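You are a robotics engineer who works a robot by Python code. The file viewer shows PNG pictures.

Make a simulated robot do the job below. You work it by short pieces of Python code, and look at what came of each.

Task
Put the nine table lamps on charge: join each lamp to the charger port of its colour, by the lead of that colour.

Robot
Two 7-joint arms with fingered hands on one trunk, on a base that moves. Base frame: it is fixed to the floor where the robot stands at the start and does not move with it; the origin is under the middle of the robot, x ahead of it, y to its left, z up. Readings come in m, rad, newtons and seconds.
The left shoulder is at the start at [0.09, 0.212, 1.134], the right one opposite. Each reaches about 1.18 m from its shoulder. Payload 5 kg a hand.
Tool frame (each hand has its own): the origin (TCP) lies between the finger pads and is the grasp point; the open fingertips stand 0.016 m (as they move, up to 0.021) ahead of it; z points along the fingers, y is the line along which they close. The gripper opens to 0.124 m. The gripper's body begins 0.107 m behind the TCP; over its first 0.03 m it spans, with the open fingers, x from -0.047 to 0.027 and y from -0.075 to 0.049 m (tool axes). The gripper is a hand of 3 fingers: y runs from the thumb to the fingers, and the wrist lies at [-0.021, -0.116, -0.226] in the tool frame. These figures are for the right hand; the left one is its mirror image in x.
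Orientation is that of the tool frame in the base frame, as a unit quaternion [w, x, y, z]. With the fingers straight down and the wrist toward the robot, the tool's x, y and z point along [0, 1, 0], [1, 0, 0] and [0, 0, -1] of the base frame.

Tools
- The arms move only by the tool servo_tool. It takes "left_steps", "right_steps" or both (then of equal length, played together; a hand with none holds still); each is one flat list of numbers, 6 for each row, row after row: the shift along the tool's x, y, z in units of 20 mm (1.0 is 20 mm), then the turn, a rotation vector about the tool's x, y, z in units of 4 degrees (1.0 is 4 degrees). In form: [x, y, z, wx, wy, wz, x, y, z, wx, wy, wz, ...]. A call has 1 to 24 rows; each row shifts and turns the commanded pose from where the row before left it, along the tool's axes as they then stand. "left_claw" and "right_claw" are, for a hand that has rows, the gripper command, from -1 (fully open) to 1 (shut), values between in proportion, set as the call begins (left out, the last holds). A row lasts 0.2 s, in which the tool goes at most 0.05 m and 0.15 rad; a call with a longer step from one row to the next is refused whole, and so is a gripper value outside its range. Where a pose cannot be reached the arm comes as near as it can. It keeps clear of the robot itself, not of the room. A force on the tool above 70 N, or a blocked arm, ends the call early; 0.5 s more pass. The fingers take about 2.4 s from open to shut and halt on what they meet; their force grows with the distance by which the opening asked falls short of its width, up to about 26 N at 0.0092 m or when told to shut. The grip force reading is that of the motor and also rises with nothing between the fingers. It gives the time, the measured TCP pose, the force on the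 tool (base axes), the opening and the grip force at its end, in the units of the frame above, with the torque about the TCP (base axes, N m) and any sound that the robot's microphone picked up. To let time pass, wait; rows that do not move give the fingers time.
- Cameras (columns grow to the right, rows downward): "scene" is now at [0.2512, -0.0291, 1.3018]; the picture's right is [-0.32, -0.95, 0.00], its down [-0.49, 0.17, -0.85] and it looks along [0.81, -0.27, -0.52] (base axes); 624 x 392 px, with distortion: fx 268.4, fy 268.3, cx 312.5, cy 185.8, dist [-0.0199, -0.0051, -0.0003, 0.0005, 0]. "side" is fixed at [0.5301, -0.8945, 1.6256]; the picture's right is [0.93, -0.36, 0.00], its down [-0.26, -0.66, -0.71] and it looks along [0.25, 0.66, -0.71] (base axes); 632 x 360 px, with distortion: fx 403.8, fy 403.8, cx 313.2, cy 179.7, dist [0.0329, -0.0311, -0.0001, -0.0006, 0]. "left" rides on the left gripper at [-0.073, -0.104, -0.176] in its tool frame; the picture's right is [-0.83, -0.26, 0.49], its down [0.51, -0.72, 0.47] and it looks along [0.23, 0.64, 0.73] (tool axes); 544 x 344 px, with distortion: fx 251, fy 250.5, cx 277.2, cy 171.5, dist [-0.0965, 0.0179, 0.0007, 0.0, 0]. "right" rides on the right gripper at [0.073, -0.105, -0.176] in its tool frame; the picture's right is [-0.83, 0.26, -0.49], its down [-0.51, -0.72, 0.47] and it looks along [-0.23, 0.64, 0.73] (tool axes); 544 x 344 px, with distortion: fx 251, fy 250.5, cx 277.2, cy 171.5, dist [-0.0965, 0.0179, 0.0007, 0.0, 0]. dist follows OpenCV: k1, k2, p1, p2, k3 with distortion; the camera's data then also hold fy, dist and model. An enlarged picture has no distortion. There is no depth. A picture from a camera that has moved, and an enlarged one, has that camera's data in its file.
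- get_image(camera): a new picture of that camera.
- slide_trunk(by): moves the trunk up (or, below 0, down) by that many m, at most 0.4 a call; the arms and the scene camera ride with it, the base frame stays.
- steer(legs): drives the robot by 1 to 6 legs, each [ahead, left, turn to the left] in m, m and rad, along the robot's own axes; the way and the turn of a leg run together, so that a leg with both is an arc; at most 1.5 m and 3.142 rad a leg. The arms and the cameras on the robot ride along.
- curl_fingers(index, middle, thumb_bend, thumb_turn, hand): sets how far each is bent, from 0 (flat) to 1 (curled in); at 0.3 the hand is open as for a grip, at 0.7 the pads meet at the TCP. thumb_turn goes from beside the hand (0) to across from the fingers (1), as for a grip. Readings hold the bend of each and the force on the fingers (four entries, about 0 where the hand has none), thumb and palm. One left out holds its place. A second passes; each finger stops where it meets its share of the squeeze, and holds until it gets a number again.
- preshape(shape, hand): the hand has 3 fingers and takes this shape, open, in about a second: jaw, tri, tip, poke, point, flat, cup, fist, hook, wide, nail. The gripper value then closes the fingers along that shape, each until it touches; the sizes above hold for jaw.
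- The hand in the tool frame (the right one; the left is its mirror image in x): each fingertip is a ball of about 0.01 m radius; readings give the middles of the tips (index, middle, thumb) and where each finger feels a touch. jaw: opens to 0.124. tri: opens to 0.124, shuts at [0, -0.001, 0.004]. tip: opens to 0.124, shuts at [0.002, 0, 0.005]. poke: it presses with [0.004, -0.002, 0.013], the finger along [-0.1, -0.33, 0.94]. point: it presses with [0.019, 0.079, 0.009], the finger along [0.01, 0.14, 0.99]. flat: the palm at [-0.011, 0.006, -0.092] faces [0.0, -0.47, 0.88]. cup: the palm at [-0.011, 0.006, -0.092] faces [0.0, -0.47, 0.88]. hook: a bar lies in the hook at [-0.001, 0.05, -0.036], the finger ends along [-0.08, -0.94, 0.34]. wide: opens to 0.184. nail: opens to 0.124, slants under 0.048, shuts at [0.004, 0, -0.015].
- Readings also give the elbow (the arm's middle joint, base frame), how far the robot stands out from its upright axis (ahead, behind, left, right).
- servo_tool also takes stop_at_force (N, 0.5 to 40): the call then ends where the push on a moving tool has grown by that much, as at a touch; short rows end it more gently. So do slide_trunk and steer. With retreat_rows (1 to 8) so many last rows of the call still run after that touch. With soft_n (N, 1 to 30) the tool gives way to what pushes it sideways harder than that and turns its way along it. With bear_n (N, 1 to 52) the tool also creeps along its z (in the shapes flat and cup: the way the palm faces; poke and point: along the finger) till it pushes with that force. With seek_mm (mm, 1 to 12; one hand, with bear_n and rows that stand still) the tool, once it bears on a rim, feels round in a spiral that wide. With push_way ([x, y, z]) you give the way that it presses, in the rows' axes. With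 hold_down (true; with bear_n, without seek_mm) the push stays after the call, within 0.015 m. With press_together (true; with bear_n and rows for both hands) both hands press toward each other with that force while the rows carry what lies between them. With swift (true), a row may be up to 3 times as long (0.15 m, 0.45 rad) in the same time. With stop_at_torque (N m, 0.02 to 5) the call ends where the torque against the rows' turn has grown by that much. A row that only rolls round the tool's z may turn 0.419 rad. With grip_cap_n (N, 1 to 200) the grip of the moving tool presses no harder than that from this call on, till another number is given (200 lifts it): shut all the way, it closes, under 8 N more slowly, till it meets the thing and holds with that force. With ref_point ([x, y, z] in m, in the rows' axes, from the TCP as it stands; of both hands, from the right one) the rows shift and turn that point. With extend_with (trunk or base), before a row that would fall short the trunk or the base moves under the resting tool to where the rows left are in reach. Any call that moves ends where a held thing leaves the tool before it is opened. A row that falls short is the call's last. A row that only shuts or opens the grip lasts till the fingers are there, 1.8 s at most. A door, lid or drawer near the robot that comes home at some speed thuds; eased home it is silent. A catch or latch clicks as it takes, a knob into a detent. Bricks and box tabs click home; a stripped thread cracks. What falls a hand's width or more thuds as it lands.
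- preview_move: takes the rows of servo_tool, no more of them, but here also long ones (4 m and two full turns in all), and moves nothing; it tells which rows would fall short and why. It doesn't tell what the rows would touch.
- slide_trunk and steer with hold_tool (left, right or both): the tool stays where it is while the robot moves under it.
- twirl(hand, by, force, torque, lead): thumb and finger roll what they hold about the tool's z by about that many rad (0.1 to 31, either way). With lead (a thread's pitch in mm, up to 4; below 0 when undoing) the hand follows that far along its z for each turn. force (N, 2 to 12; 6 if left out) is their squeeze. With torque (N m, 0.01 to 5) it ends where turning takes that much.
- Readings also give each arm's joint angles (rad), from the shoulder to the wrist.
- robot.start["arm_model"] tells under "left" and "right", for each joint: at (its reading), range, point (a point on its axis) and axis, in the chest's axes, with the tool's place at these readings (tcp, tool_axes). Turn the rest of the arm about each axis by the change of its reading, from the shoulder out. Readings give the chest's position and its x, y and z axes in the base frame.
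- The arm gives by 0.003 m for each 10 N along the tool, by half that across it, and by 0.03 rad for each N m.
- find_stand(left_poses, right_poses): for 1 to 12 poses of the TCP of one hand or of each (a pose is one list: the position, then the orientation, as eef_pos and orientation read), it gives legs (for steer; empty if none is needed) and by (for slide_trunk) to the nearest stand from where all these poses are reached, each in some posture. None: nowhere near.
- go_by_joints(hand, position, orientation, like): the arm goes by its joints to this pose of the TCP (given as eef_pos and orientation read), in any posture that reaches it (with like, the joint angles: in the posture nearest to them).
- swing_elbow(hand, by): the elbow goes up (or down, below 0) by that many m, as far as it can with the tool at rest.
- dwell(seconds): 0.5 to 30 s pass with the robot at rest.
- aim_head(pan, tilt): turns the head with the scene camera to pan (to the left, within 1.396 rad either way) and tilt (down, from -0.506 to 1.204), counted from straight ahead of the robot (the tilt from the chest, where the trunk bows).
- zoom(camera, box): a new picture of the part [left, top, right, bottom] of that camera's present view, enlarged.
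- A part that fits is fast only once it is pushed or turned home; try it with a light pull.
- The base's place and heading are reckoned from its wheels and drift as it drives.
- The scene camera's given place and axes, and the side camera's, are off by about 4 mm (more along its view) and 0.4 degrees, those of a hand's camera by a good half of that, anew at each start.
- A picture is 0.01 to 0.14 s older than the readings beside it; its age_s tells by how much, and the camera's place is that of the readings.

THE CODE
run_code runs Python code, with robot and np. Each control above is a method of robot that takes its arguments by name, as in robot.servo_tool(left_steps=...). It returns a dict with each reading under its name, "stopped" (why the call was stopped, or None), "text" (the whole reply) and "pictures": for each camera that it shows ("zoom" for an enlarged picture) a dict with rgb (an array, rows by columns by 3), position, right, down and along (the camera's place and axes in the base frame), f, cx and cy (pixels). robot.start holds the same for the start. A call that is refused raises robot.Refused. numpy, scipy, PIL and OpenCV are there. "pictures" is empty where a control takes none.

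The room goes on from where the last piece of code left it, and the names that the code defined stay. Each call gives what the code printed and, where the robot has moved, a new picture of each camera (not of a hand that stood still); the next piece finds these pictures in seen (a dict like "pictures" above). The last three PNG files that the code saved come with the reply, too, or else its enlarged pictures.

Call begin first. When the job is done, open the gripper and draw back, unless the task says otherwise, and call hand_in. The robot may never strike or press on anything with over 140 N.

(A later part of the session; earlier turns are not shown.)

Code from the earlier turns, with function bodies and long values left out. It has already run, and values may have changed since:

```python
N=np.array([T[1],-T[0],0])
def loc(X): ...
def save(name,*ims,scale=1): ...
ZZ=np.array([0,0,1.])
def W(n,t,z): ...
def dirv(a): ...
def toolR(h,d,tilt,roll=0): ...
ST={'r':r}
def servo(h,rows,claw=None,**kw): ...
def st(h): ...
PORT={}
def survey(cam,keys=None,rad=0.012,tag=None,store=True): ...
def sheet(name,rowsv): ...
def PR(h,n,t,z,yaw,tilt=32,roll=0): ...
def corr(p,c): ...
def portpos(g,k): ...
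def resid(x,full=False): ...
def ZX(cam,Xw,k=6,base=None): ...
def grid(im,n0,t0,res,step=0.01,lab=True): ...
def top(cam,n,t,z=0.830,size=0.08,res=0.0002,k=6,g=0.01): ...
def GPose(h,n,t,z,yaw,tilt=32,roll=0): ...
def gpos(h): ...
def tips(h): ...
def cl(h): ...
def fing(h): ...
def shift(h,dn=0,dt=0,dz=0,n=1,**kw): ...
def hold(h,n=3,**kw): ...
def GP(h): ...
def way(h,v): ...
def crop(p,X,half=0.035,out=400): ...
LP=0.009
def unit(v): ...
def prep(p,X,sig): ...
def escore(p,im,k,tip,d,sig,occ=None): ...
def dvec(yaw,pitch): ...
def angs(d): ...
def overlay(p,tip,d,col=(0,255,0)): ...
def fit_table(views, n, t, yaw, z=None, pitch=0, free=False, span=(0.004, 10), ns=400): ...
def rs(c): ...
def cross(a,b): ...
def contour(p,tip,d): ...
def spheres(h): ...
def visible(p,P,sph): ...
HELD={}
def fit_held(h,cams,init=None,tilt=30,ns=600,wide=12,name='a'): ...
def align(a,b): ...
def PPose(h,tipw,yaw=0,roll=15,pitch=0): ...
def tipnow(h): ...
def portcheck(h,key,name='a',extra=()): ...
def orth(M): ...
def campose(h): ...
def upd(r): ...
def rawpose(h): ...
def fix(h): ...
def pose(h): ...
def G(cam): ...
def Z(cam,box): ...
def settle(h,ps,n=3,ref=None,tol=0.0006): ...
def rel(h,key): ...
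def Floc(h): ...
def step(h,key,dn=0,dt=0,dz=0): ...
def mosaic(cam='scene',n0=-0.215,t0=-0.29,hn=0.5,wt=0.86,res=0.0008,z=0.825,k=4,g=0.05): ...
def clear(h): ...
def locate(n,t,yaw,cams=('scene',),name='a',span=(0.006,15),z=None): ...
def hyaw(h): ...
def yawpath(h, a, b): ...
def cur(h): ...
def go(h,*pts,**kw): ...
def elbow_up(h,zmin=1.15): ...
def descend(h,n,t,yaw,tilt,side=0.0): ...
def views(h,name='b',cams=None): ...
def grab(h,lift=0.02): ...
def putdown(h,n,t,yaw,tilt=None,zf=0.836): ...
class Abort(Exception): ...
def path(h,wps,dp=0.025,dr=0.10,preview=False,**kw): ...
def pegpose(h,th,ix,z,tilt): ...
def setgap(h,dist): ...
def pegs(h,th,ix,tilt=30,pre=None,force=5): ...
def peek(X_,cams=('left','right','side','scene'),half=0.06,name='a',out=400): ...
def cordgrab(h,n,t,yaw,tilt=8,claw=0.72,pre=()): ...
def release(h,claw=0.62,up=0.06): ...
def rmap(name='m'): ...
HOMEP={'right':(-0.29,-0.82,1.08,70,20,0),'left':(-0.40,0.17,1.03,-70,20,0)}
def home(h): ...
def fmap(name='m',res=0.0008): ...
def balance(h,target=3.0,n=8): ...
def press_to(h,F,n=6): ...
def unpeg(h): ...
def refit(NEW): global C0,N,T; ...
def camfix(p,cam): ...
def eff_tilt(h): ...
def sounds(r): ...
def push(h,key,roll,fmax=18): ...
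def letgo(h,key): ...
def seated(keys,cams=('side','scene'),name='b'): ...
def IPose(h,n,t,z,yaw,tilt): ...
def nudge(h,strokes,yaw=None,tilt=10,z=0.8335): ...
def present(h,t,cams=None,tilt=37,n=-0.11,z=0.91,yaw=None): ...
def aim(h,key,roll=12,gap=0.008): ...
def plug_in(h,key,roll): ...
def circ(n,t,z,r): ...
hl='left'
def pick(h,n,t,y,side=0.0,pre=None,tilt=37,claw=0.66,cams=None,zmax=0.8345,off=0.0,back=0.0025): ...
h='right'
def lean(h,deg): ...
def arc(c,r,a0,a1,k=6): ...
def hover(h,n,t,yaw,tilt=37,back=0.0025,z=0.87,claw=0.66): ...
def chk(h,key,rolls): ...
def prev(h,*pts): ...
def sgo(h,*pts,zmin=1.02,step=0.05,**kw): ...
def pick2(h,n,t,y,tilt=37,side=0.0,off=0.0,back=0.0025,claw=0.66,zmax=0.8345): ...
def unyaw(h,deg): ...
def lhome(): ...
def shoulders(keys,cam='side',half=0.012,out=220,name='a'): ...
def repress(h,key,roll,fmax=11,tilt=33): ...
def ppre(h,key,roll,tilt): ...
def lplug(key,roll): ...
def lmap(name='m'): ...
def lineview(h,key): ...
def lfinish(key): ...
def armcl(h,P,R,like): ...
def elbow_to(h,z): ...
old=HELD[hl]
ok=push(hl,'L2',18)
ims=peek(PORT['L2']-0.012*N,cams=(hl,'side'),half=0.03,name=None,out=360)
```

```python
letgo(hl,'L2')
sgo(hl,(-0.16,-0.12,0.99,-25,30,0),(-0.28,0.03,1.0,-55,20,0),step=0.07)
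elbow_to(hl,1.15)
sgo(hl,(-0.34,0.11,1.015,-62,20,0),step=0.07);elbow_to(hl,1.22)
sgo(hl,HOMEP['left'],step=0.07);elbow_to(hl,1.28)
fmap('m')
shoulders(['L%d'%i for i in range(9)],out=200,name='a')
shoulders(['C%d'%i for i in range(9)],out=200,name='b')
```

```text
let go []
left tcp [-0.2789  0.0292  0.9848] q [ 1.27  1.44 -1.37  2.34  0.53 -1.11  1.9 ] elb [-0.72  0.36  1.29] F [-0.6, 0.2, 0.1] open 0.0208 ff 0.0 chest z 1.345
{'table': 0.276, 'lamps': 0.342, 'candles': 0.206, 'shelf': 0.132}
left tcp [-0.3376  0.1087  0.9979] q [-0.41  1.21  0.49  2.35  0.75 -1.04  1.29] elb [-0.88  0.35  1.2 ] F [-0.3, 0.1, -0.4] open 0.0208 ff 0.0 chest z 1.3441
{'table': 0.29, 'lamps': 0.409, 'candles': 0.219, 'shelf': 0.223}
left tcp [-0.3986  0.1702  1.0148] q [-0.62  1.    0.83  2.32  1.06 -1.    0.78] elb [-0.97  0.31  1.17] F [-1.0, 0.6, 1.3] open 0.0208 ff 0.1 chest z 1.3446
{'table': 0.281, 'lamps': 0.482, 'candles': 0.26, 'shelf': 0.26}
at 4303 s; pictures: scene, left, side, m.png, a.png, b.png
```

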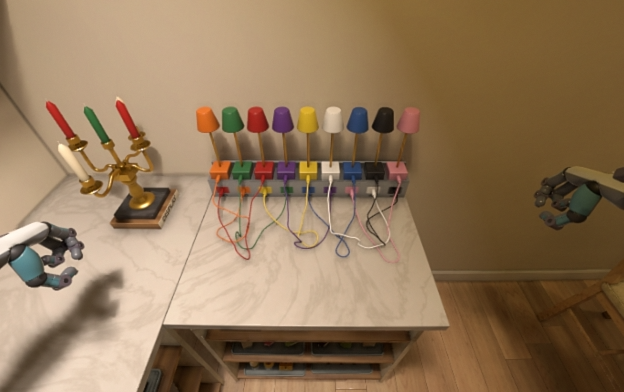

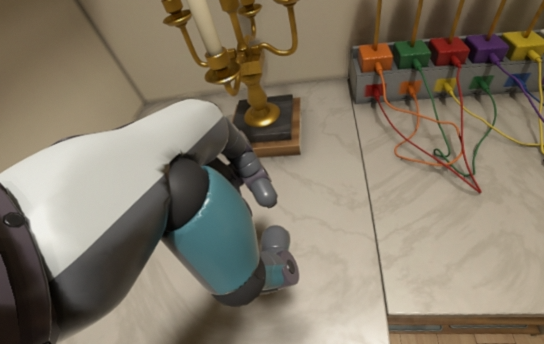

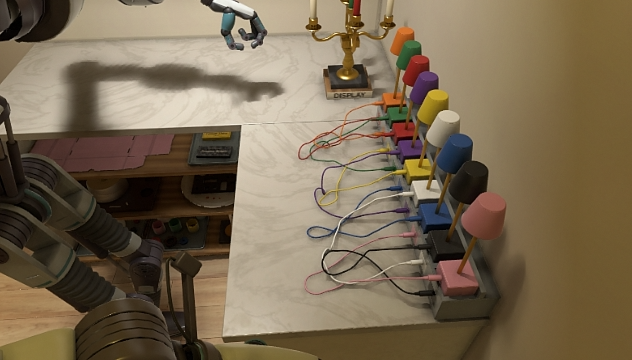

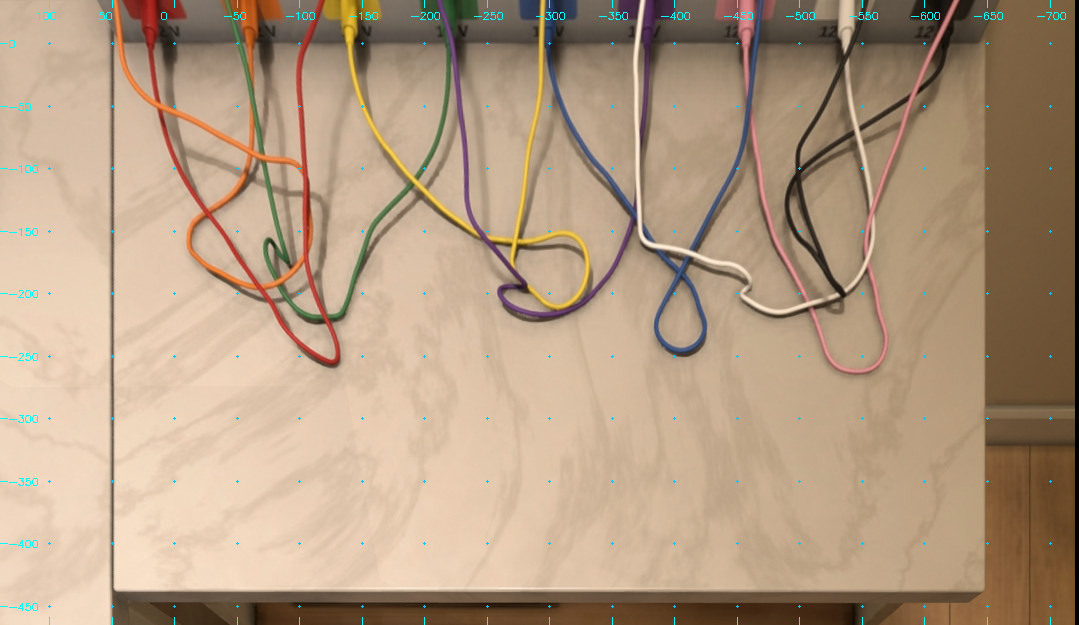

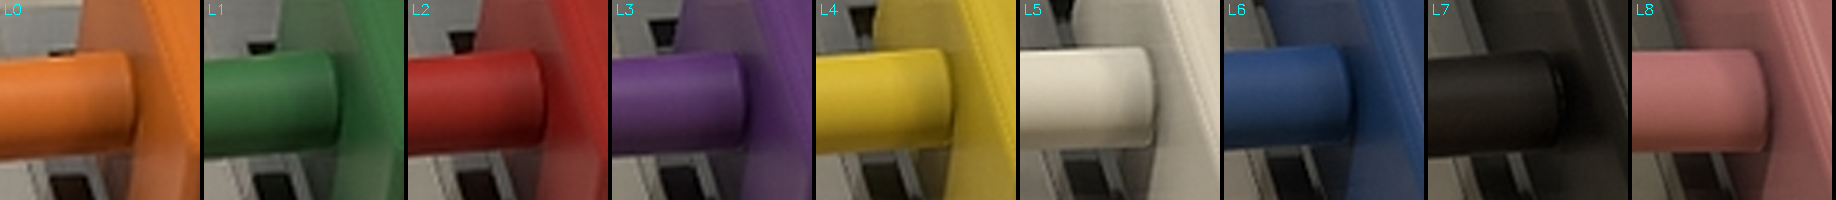

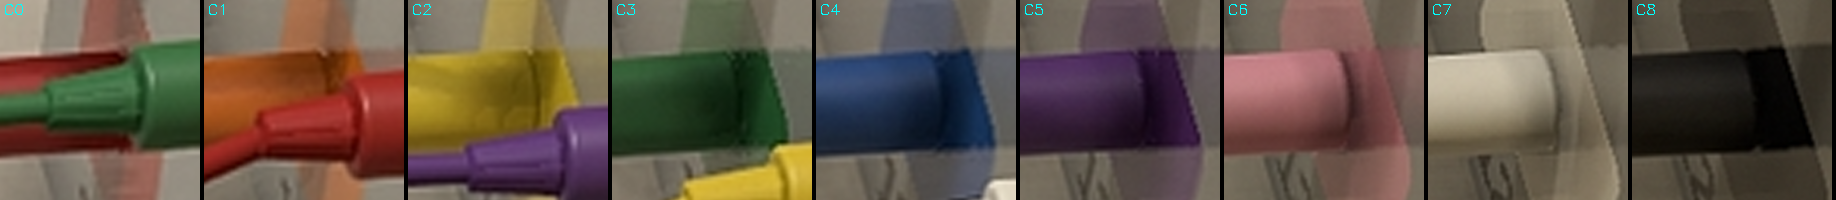

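```python
shoulders(['L6','L7','L8'],out=500,name='a')
shoulders(['C6','C7','C8'],out=500,name='b')
print(LP)
```

```text
0.009
at 4303 s; pictures: a.png, b.png
```

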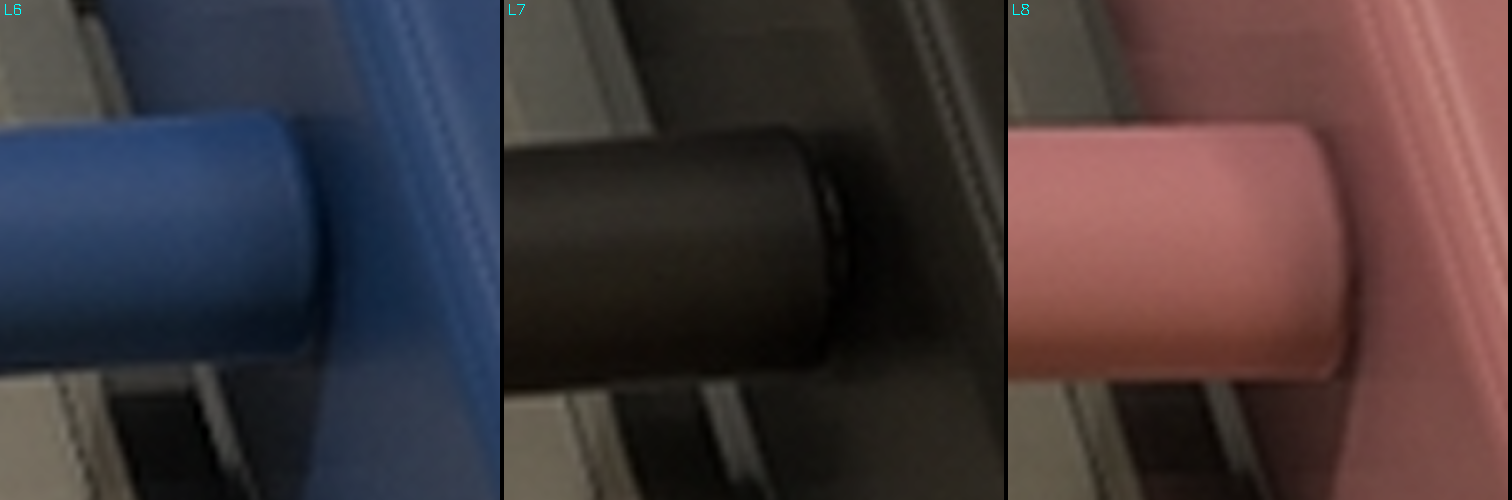

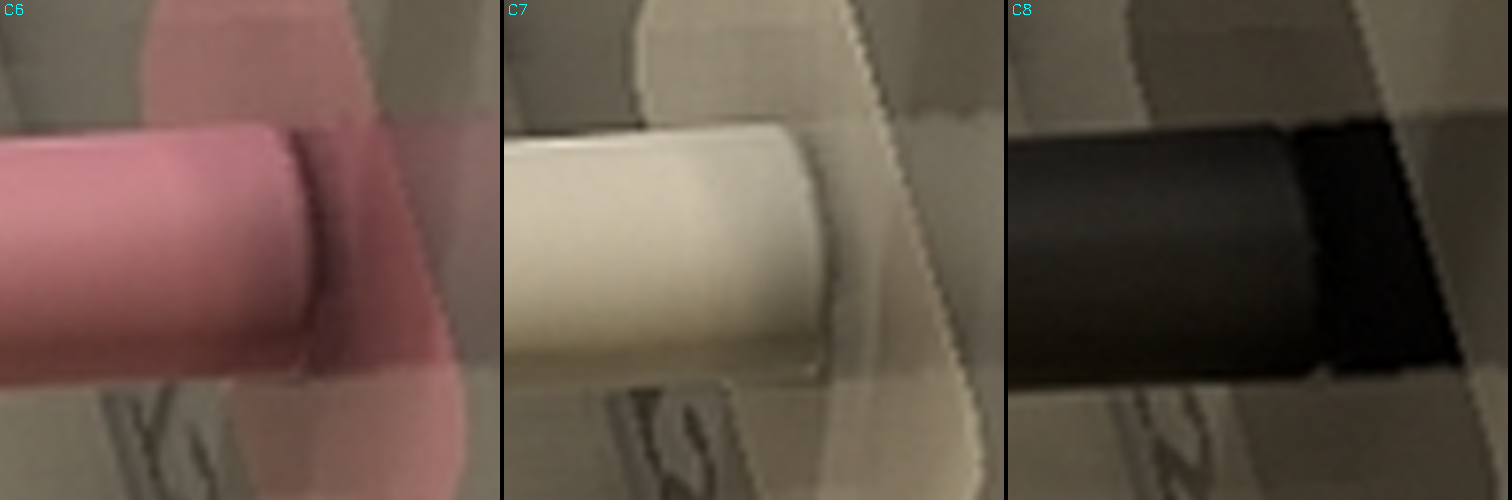

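```python
st(h);print(ST['r']['right_shape'])
go(h,(-0.27,-0.66,1.02,40,22,0),(-0.17,-0.53,0.99,8,30,8));elbow_to(h,1.2);st(h);print(cl(h))
t_=np.radians(32);d=unit(np.array([np.cos(t_),-0.05,np.sin(t_)]));dn=np.array([-np.sin(t_),0,np.cos(t_)])
HELD[h]=(np.array([0.0045,-0.002,-0.0148])+dn*0.0055+d*0.0265,d)
chk(h,'L7',(16,20))
peek(PORT['L7']-0.06*N-0.02*ZZ,cams=(h,'side'),half=0.11,name='b',out=500);
```

```text
right tcp [-0.2873 -0.8185  1.064 ] q [ 1.62  1.74 -1.54  2.13  1.18 -0.73  1.03] elb [-0.84 -1.01  1.35] F [0.5, 0.5, -0.7] open 0.0211 ff 0.1 chest z 1.3446
nail
right tcp [-0.1665 -0.5282  0.9763] q [ 1.45  0.86 -1.49  2.1   0.6  -1.8   2.83] elb [-0.48 -0.86  1.21] F [-0.2, -0.9, 0.4] open 0.0211 ff 0.0 chest z 1.3446
{'table': 0.26, 'lamps': 0.186, 'candles': 0.551, 'shelf': 0.896}
16 cam [-0.027 -0.476  1.118] every row is in reach
20 cam [-0.027 -0.49   1.121] every row is in reach
at 4307 s; pictures: scene, right, side, b.png
```

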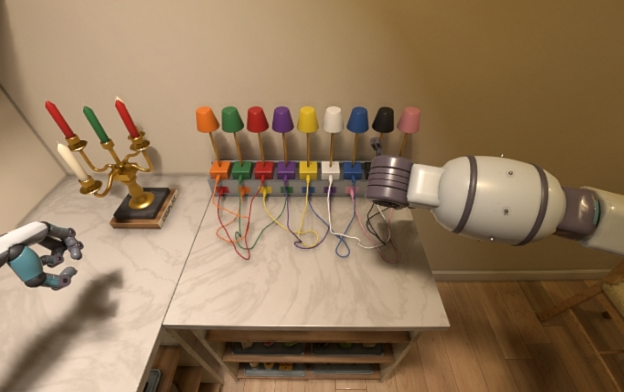

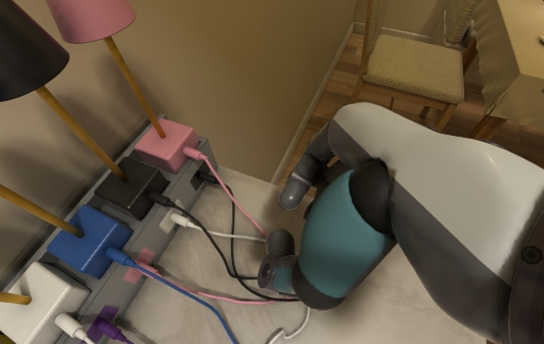

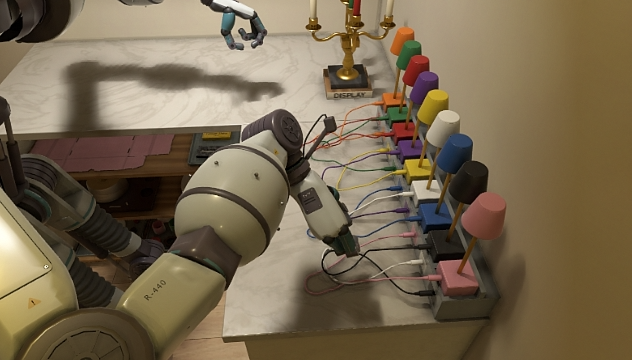

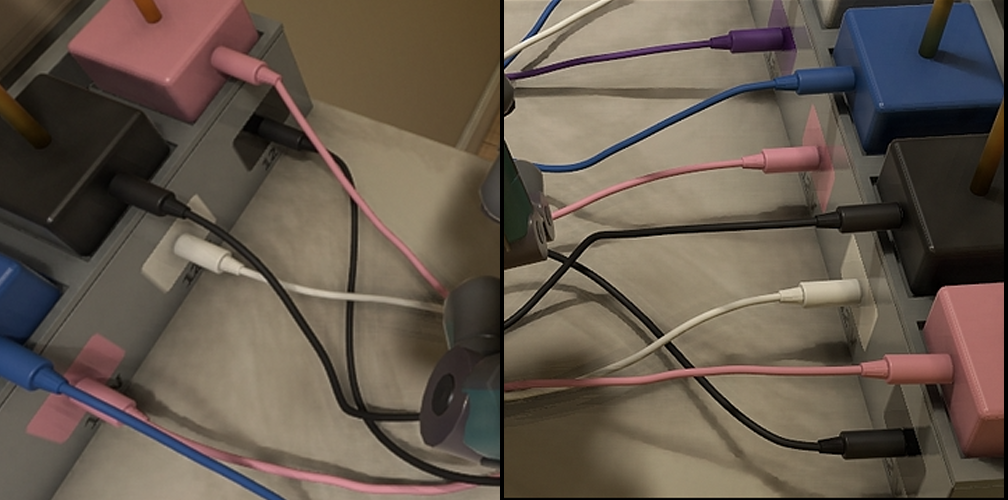

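```python
repress(h,'L7',18,fmax=10,tilt=32)
```

```text
[ 7.9  0.4 -0.1] [-0.1  0.2 -0.2]
tips [0.0062, 0.0106, -0.0128] [0.0035, -0.014, -0.0161] ff [23.6, 0.0, 0.0, 0.0, 23.0, 0.0] touch [[0.0007, 0.0035, -0.0051], None, [-0.0001, -0.007, -0.0056]] open 0.0013 grip 26.3 F [-1.1, -1.02, 0.54]
[8.1 0.7 0.3] F[-2.6 -0.3  0.2] []
[8.1 0.9 0.3] F[-3.1 -1.2  0.1] []
[8.2 0.7 0.3] F[-5.2 -0.9 -0.1] []
[8.8 0.6 0.7] F[-6.6 -1.5  0. ] []
[8.9 0.6 0.7] F[-7.8 -2.4  0.1] []
[9.  0.5 0.7] F[-7.8 -1.1  0.2] []
[9.2 0.2 0.9] F[-10.2  -1.5  -0.1] []
[9.2 0.2 0.9] F[-10.5  -2.7  -0.2] []
[9.  0.3 1. ] F[-8.4 -2.1  0.2] []
[8.8 0.7 0.8] F[-5.7 -1.9 -0.2] []
[8.5 0.9 1. ] F[-3.6 -1.3 -0.3] []
[ 8.8  0.9 -0.3] F[-2.6 -1.8 -0.2] []
[ 8.6  0.9 -0.3] F[-0.3 -0.7  0. ] []
at 4337 s; pictures: scene, right, side, b.png
```

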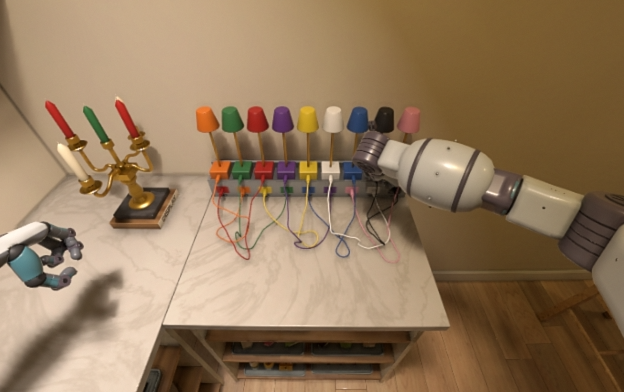

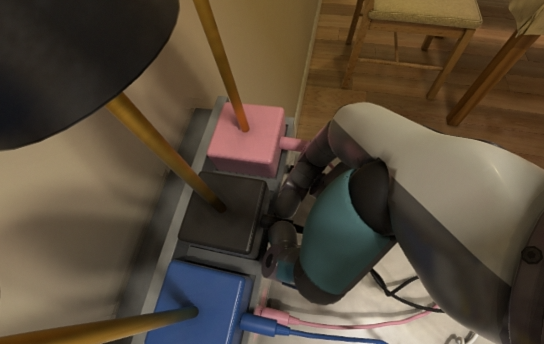

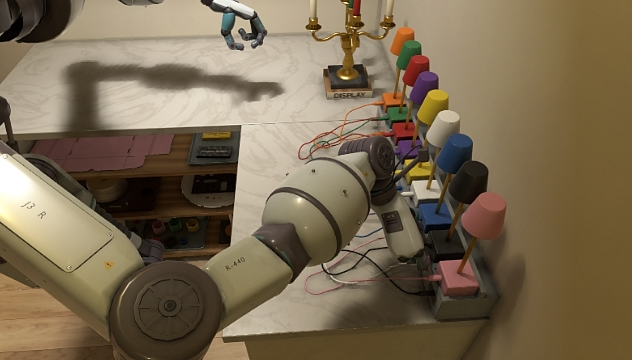

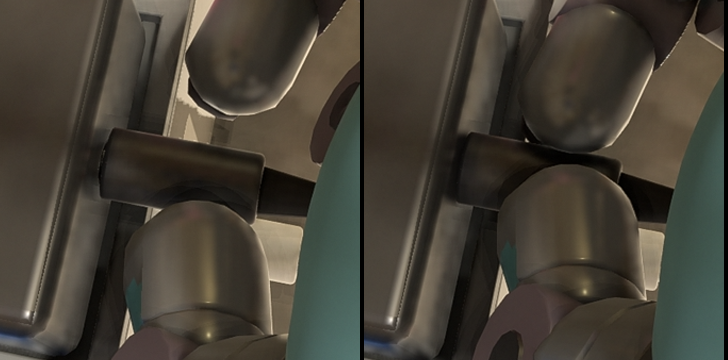

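```python
letgo(h,'L7')
go(h,(-0.2,-0.72,1.0,25,30,5));st(h)
shoulders(['L6','L7','L8'],out=500,name='a')
peek(PORT['C8']-0.04*N+0.02*ZZ,cams=(h,'side','scene'),half=0.08,name='b',out=450);
```

```text
let go []
right tcp [-0.1978 -0.7177  0.9845] q [ 1.39  1.35 -1.46  2.17  0.54 -1.26  2.39] elb [-0.67 -0.99  1.28] F [0.5, 0.5, -0.8] open 0.0205 ff 0.1 chest z 1.3453
at 4345 s; pictures: scene, right, side, a.png, b.png
```

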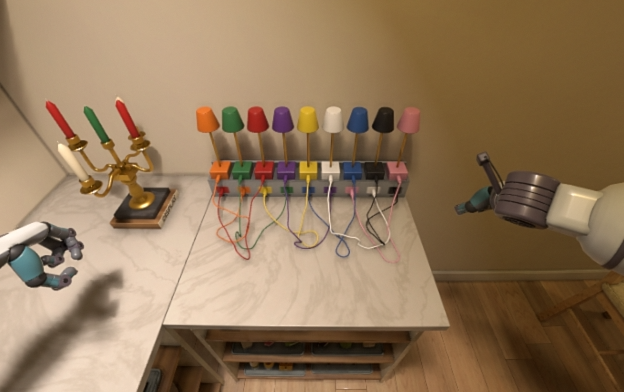

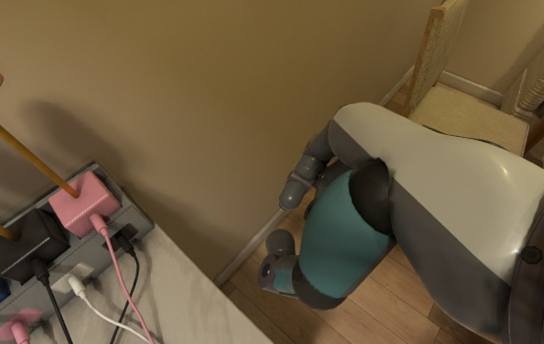

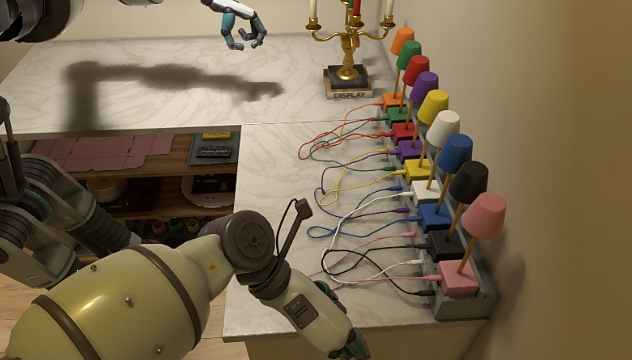

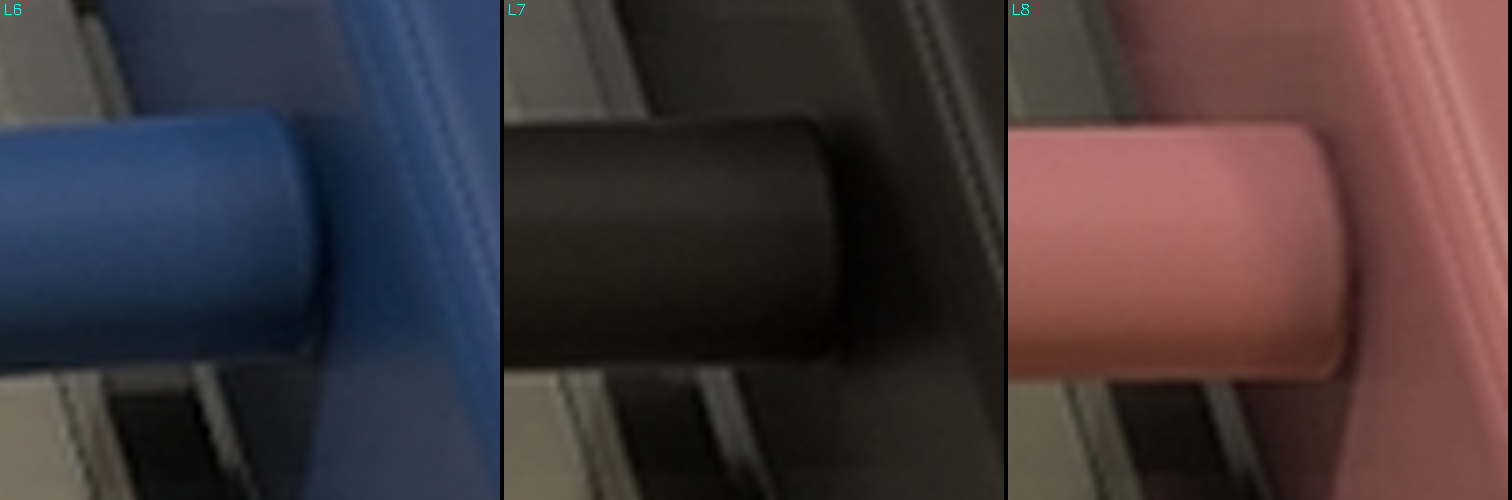

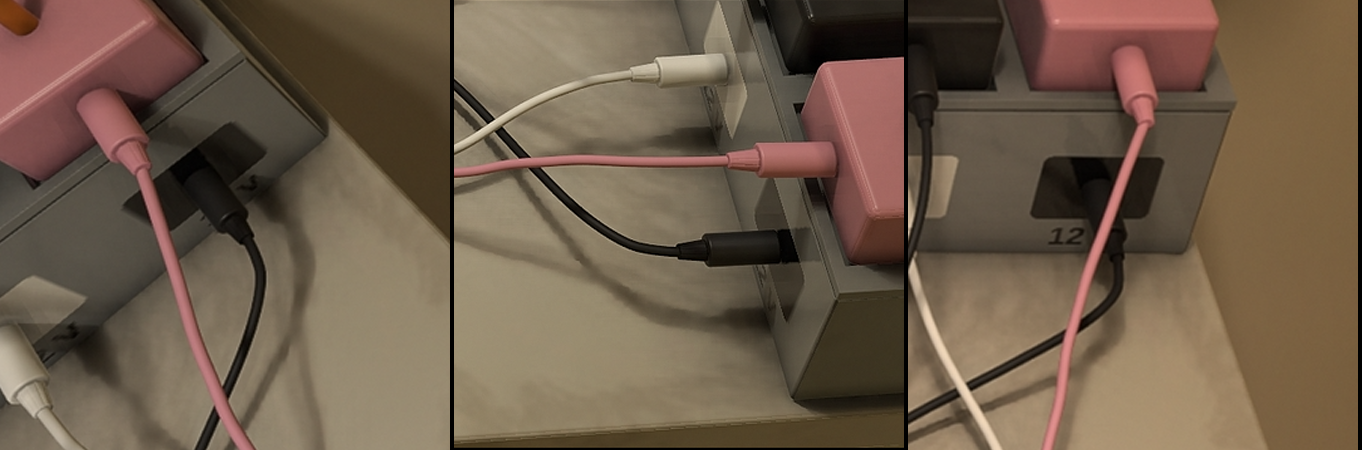

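```python
go(h,(-0.17,-0.46,0.99,8,30,8));elbow_to(h,1.18);st(h)
chk(h,'L6',(18,))
repress(h,'L6',18,fmax=10,tilt=32)
```

```text
right tcp [-0.1662 -0.4599  0.9773] q [ 1.42  0.7  -1.44  2.05  0.59 -1.9   2.86] elb [-0.45 -0.81  1.19] F [-0.2, 0.5, -0.2] open 0.0205 ff 0.1 chest z 1.3441
18 cam [-0.027 -0.407  1.12 ] every row is in reach
[ 8.  -0.2 -0.6] [-0.1  0.1  0.2]
tips [0.007, 0.0107, -0.013] [0.0037, -0.0152, -0.0161] ff [22.1, 0.0, 0.0, 0.0, 23.1, 0.1] touch [[0.0008, 0.0038, -0.0053], None, [0.0011, -0.0079, -0.0061]] open 0.0 grip 26.5 F [2.18, 0.71, 0.95]
[ 6.9  0.4 -0.4] F[-2.6  0.4  0. ] []
[ 8.1 -0.2 -0.3] F[-3.6  0.4 -0.1] []
[ 8.3 -0.2 -0.5] F[-4.2  0.4  0. ] []
[ 8.6 -0.1 -0.5] F[-6.6 -0.3 -0.4] []
[ 8.6  0.1 -0.4] F[-7.6  0.2  0.4] []
[ 8.2  0.5 -0.1] F[-9.8 -0.3  0.2] []
[ 9.2  0.3 -1.2] F[-10.8  -0.8   0.4] []
[ 9.2  0.5 -1.8] F[-7.7 -0.4  1.3] []
[ 9.2  0.6 -1.7] F[-7.6  0.   0.5] []
[ 9.1  0.8 -1.6] F[-5.4  0.3  0.2] []
[ 8.6  1.4 -0.8] F[-5.3  0.1  0.5] []
[ 8.5  1.2 -0.8] F[-2.6  0.7  0.7] []
[ 8.5  1.  -0.6] F[-0.6  2.1  0.4] []
at 4377 s; pictures: scene, right, side, b.png
```

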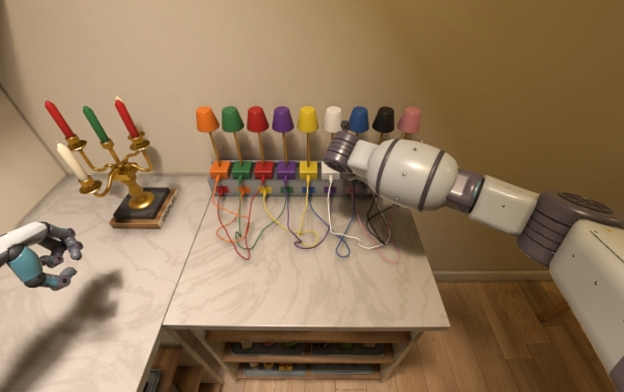

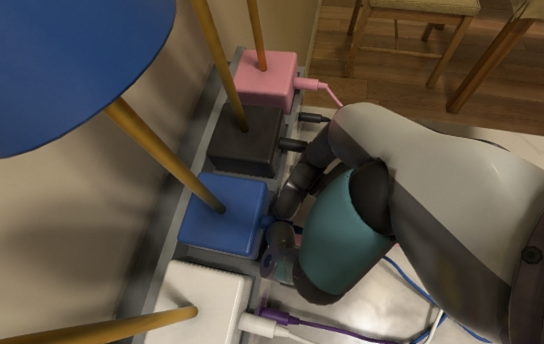

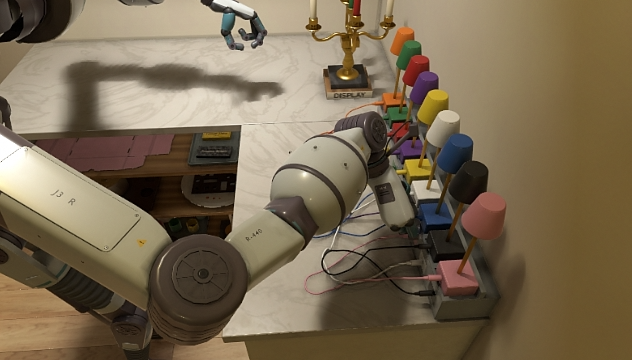

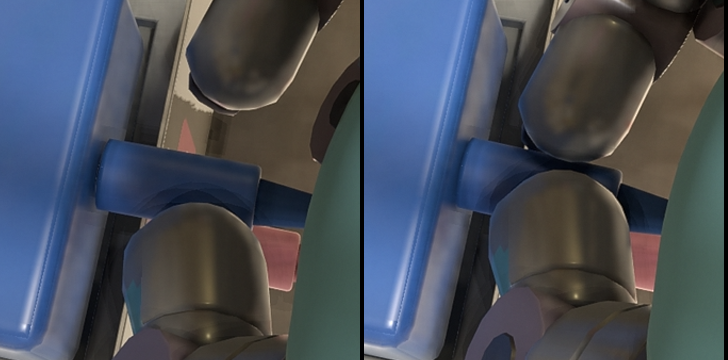

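```python
letgo(h,'L6')
go(h,(-0.2,-0.72,1.02,25,30,5));st(h)
shoulders(['L%d'%i for i in range(9)],out=200,name='a')
upd(robot.preshape(shape='point',hand=h));r=ST['r']
print({k:v for k,v in r.items() if k.startswith('right') and ('finger' in k or 'bend' in k or 'shape' in k)})
upd(robot.curl_fingers(index=0.0,middle=1.0,hand=h));r=ST['r']
print({k:v for k,v in r.items() if k.startswith('right') and ('finger' in k or 'bend' in k or 'shape' in k)})
peek(pose(h)[0]+0.02*ZZ,cams=(h,'side','scene'),half=0.14,name='b',out=450);
```

```text
let go []
right tcp [-0.195  -0.7196  1.0048] q [ 1.38  1.35 -1.39  2.18  0.58 -1.3   2.35] elb [-0.67 -0.99  1.28] F [-0.6, -0.2, -0.4] open 0.0205 ff 0.0 chest z 1.3444
{'right_finger_force': 0.1, 'right_shape': 'point', 'right_bend': [0.25, 0.98, 0.98, 0.6], 'right_finger forces': [0.0, 0.0, 0.0, 0.0, 0.0, 0.1], 'right_fingertips': [[0.0189, 0.0832, -0.0029], [-0.0141, -0.009, -0.0668], [0.0251, 0.0404, -0.0328]]}
{'right_finger_force': 0.0, 'right_shape': 'fingers', 'right_bend': [0.06, 1.0, 1.0, 0.86], 'right_finger forces': [0.0, 0.0, 0.1, 0.0, 0.0, 0.0], 'right_fingertips': [[0.015, 0.1102, -0.0203], [-0.0142, -0.0071, -0.07], [0.0246, 0.0365, -0.0317]]}
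at 4388 s; pictures: scene, right, side, a.png, b.png
```

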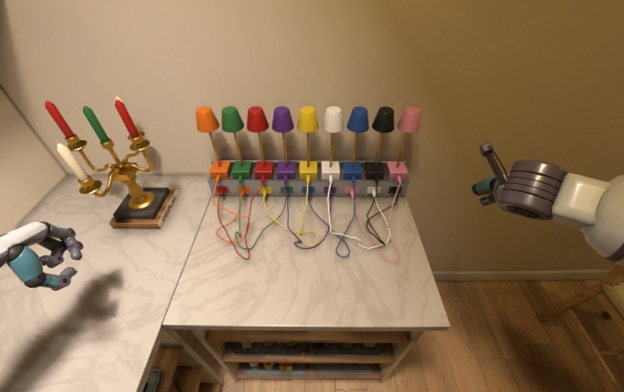

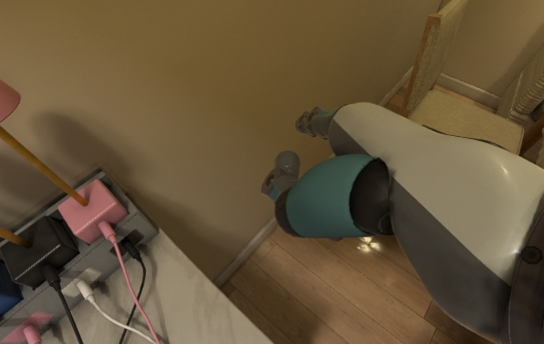

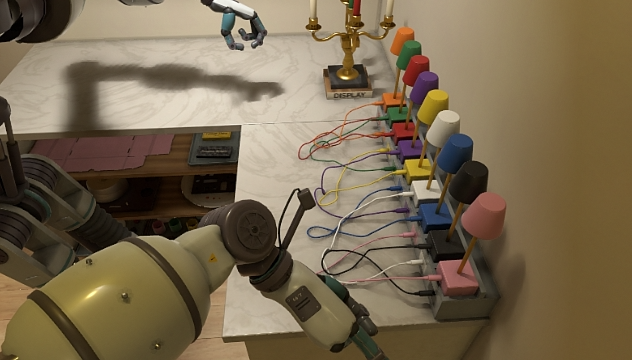

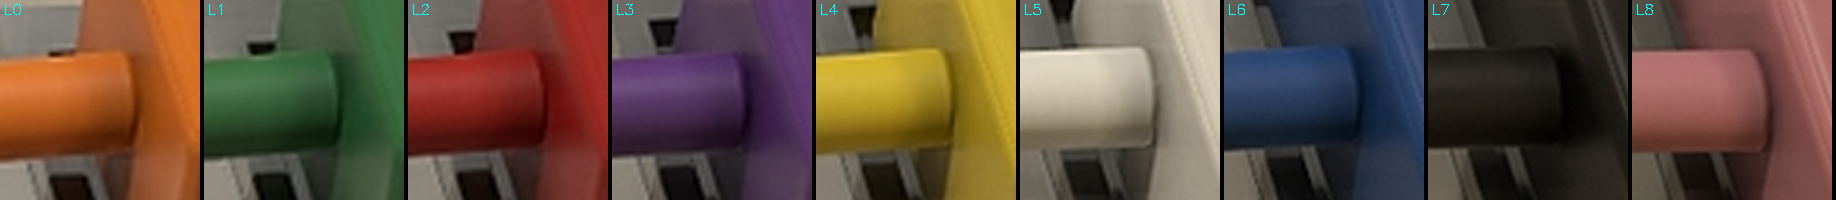

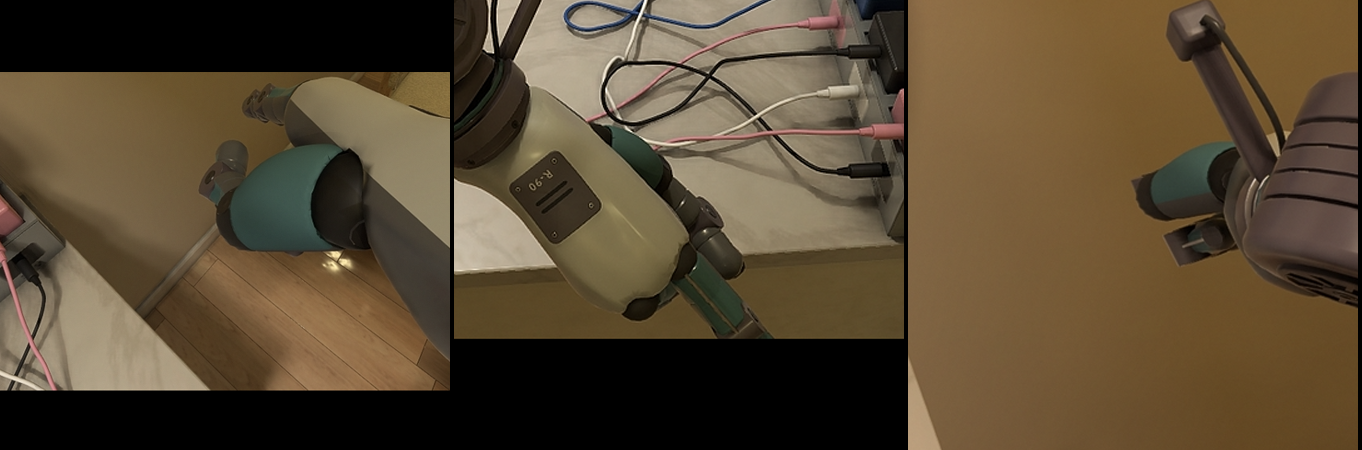

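```python
upd(robot.curl_fingers(index=0.0,middle=1.0,thumb_bend=0.1,thumb_turn=0.0,hand=h));upd(robot.dwell(seconds=1.5))
T_=[]
for i in range(6):
    upd(robot.dwell(seconds=0.5));T_.append(ST['r']['right_fingertips'])
print(np.mean(T_,0).round(4),ST['r']['right_bend'])
TIP=np.mean(T_,0)[0]
def FP(key,dn,dt,dz,yaw=100,tilt=12,roll=8):
    R=toolR(h,dirv(yaw),tilt,roll);X=W(*(loc(PORT[key])+np.array([dn,dt,dz])));return (X-R@TIP,R)
def frel(key):
    P,R=fix(h);return ((loc(P+R@TIP)-loc(PORT[key]))*1000).round(1)
P,R=FP('C8',-0.036,-0.02,0.008)
print('tcp',loc(P),'f',[(round(float(v),2)) for v in (loc(P+R@unit(np.array([0.05,0.74,0.67])))-loc(P))])
go(h,(-0.24,-0.70,1.02,60,20,5),(-0.26,-0.68,1.0,100,12,8));st(h);print(cl(h))
w=[FP('C8',-0.09,-0.04,0.07),FP('C8',-0.045,-0.025,0.015),FP('C8',-0.03,-0.012,0.006)]
print(path(h,w,preview=True).split('\n')[0][:300])
```

```text
[[ 0.0162  0.1199 -0.0314]
 [-0.0142 -0.0071 -0.07  ]
 [ 0.1234 -0.0649 -0.0798]] [0.0, 1.0, 0.04, 0.01]
tcp [-0.1548 -0.653   0.8498] f [0.6, 0.3, -0.74]
right tcp [-0.2604 -0.6816  0.9855] q [ 1.45  1.42 -1.43  2.05  1.31 -0.84  0.6 ] elb [-0.7 -1.   1.3] F [0.4, -0.5, -0.7] open 0.2073 ff 0.0 chest z 1.3452
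{'table': 0.295, 'lamps': 0.274, 'candles': 0.803, 'shelf': 1.069}
every row is in reach
at 4398 s; pictures: scene, right, side
```

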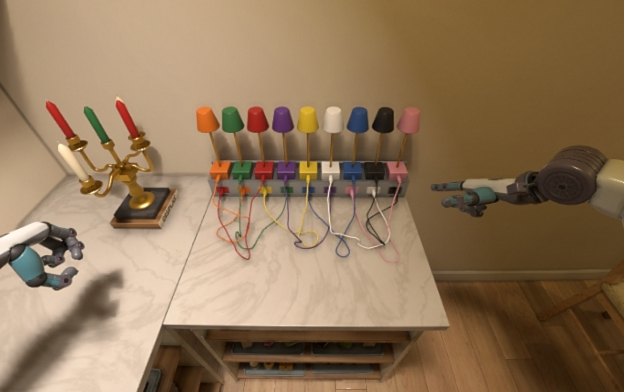

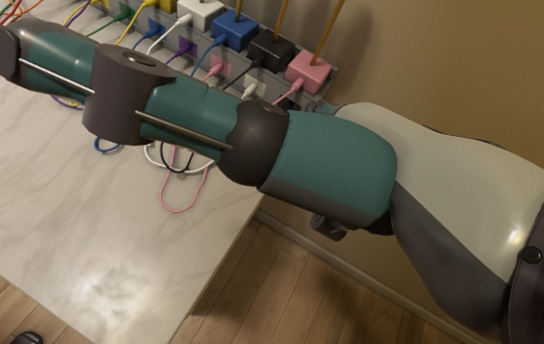

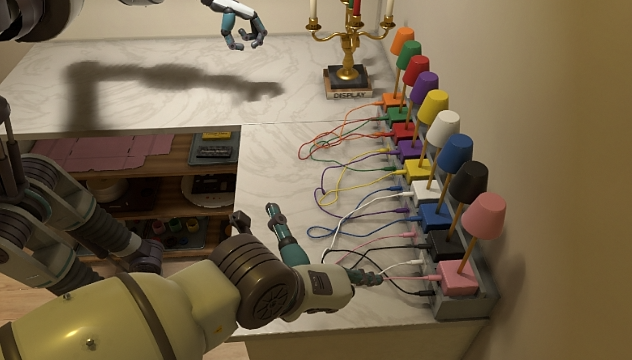

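```python
path(h,[FP('C8',-0.09,-0.04,0.07)],dp=0.012,dr=0.06,stop_at_force=6);print(frel('C8'),Floc(h),cl(h))
ps=FP('C8',-0.042,-0.022,0.009);path(h,[ps],dp=0.005,stop_at_force=3);settle(h,ps,n=2,ref=TIP);print(frel('C8'),Floc(h),cl(h));st(h)
peek(PORT['C8']-0.03*N,cams=(h,'side','scene'),half=0.05,name='b',out=450);
```

```text
[-91.4 -38.4  68.9] [0.2 0.3 0.6] {'table': 0.223, 'lamps': 0.22, 'candles': 0.778, 'shelf': 1.066}
[-42.1 -20.5   9.1] [ 0.1 -0.1 -0.5] {'table': 0.163, 'lamps': 0.169, 'candles': 0.748, 'shelf': 1.06}
right tcp [-0.161  -0.6527  0.8502] q [ 1.38  1.14 -1.52  1.72  1.2  -0.7   0.61] elb [-0.59 -0.95  1.24] F [-0.6, -0.3, -0.8] open 0.2069 ff 0.1 chest z 1.3453
at 4408 s; pictures: scene, right, side, b.png
```

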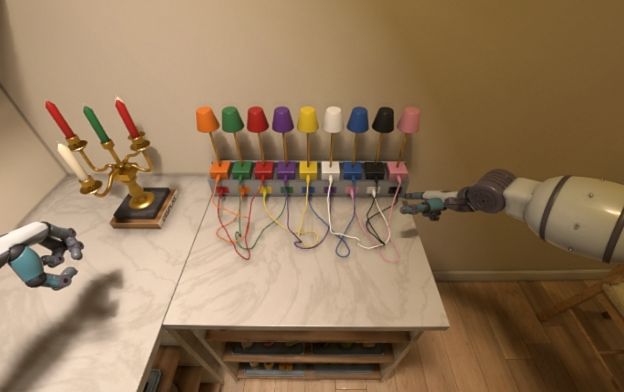

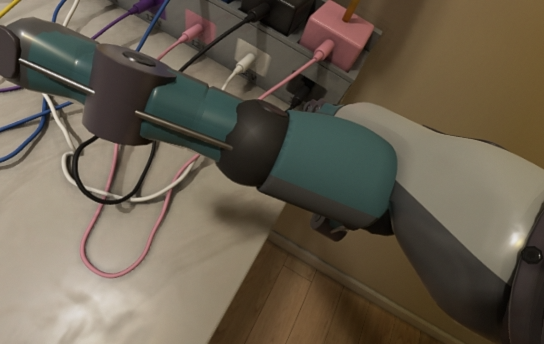

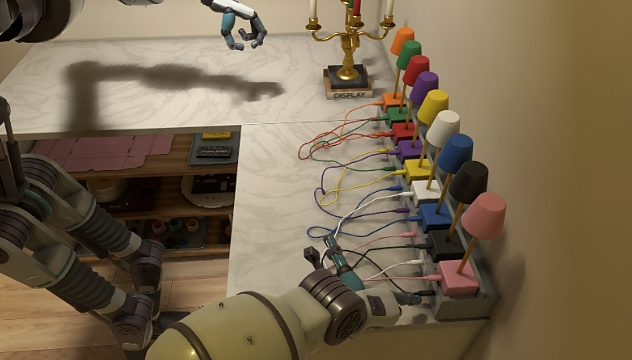

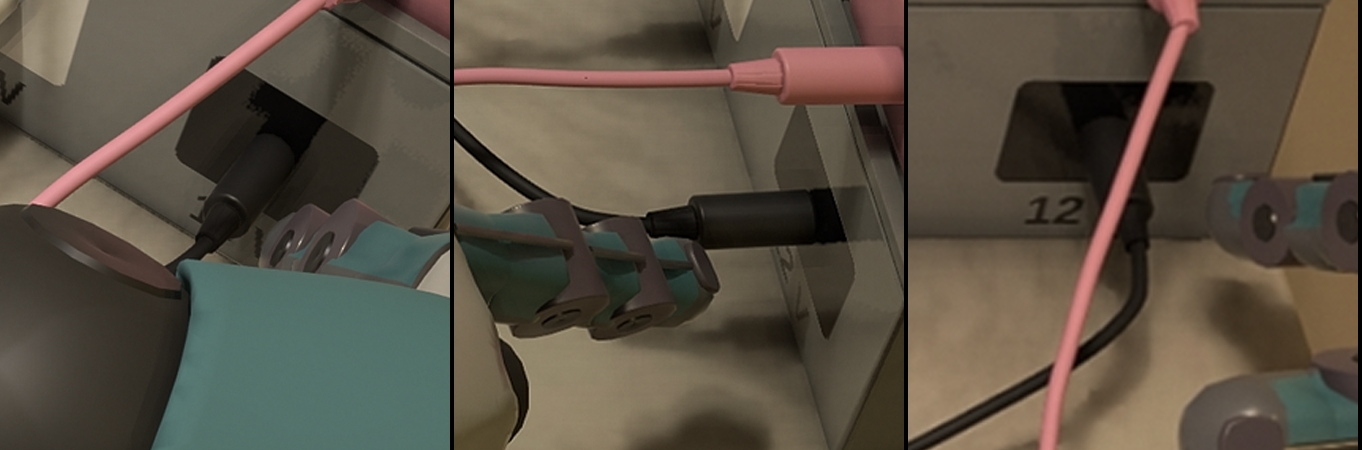

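```python
def fpress(key,dt=-0.0125,dz=0.004,n0=-0.045,fmax=7,nmax=-0.027):
    path(h,[FP(key,n0,-0.021,dz)],dp=0.003,stop_at_force=3)
    ps=FP(key,n0,dt,dz);path(h,[ps],dp=0.002,stop_at_force=3);settle(h,ps,n=2,ref=TIP)
    hold(h,3);F0=Floc(h);log=['start %s F%s'%(frel(key),F0)]
    for i in range(30):
        F=Floc(h)-F0;stp=0.0012 if F[0]>-1.2 else 0.0007
        P,R=pose(h);r=servo(h,[np.r_[R.T@(stp*N)/0.02,0,0,0]]+[[0]*6]*4);F=Floc(h)-F0;e=frel(key)
        log.append('%s F%s ff%.1f %s %s'%(e,F.round(1),ST['r']['right_finger forces'][0],ST['r']['right_fingertips'][0],sounds(r)))
        if F[0]<-fmax or np.hypot(F[1],F[2])>5.5 or e[0]>nmax*1000:break
    print('\n'.join(log))
    peek(PORT[key]-0.022*N,cams=(h,'side','scene'),half=0.035,name='b',out=450)
    P,R=pose(h);servo(h,[np.r_[R.T@(-0.002*N)/0.02,0,0,0]]*4)
    path(h,[FP(key,-0.048,-0.022,0.010)],dp=0.003,stop_at_force=4);print(frel(key),Floc(h))
fpress('C8')
shoulders(['C7','C8'],out=500,name='a')
```

```text
start [-44.5 -12.6   3.7] F[-0.2 -0.2  0. ]
[-43.  -13.7   3.4] F[0.1 0.5 0. ] ff0.0 [0.0166, 0.1206, -0.0332] []
[-41.8 -12.7   3. ] F[0.  0.6 0.2] ff0.1 [0.0166, 0.1206, -0.0332] []
[-39.9 -12.9   2.2] F[0.  0.2 0. ] ff0.0 [0.0166, 0.1206, -0.0332] []
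[-39.2 -12.9   4.4] F[0.2 0.3 0.1] ff0.0 [0.0166, 0.1206, -0.0332] []
[-38.1 -12.9   4.1] F[ 0.5  0.3 -0.3] ff0.0 [0.0166, 0.1206, -0.0332] []
[-37.3 -11.8   3.2] F[ 0.5 -0.1  0.1] ff0.0 [0.0166, 0.1206, -0.0332] []
[-35.5 -12.3   3.8] F[0.1 0.1 0.2] ff0.1 [0.0166, 0.1206, -0.0332] []
[-35.5 -12.3   3.1] F[0.5 0.  0.2] ff0.0 [0.0166, 0.1206, -0.0332] []
[-33.3 -12.1   4. ] F[ 0.1  0.1 -0.2] ff0.1 [0.0166, 0.1206, -0.0332] []
[-31.3 -13.4   2.9] F[0.4 0.3 0.1] ff0.0 [0.0166, 0.1206, -0.0332] []
[-29.4 -13.    3.3] F[0.3 0.4 0.2] ff0.1 [0.0166, 0.1206, -0.0332] []
[-28.8 -12.9   4.5] F[-0.1  0.4 -0.1] ff0.3 [0.0166, 0.1206, -0.0332] []
[-27.9 -13.8   2.7] F[-0.1  0.1 -0.2] ff0.2 [0.0166, 0.1206, -0.0332] []
[-27.2 -13.3   3.5] F[ 0.1 -0.1 -0.4] ff0.3 [0.0166, 0.1206, -0.0332] []
[-25.2 -12.8   3.2] F[ 0.1 -0.1 -0.4] ff0.2 [0.0166, 0.1206, -0.0332] []
[-47.1 -22.5   8.6] [ 0.1 -0.5  0.6]
at 4433 s; pictures: scene, right, side, b.png, a.png
```

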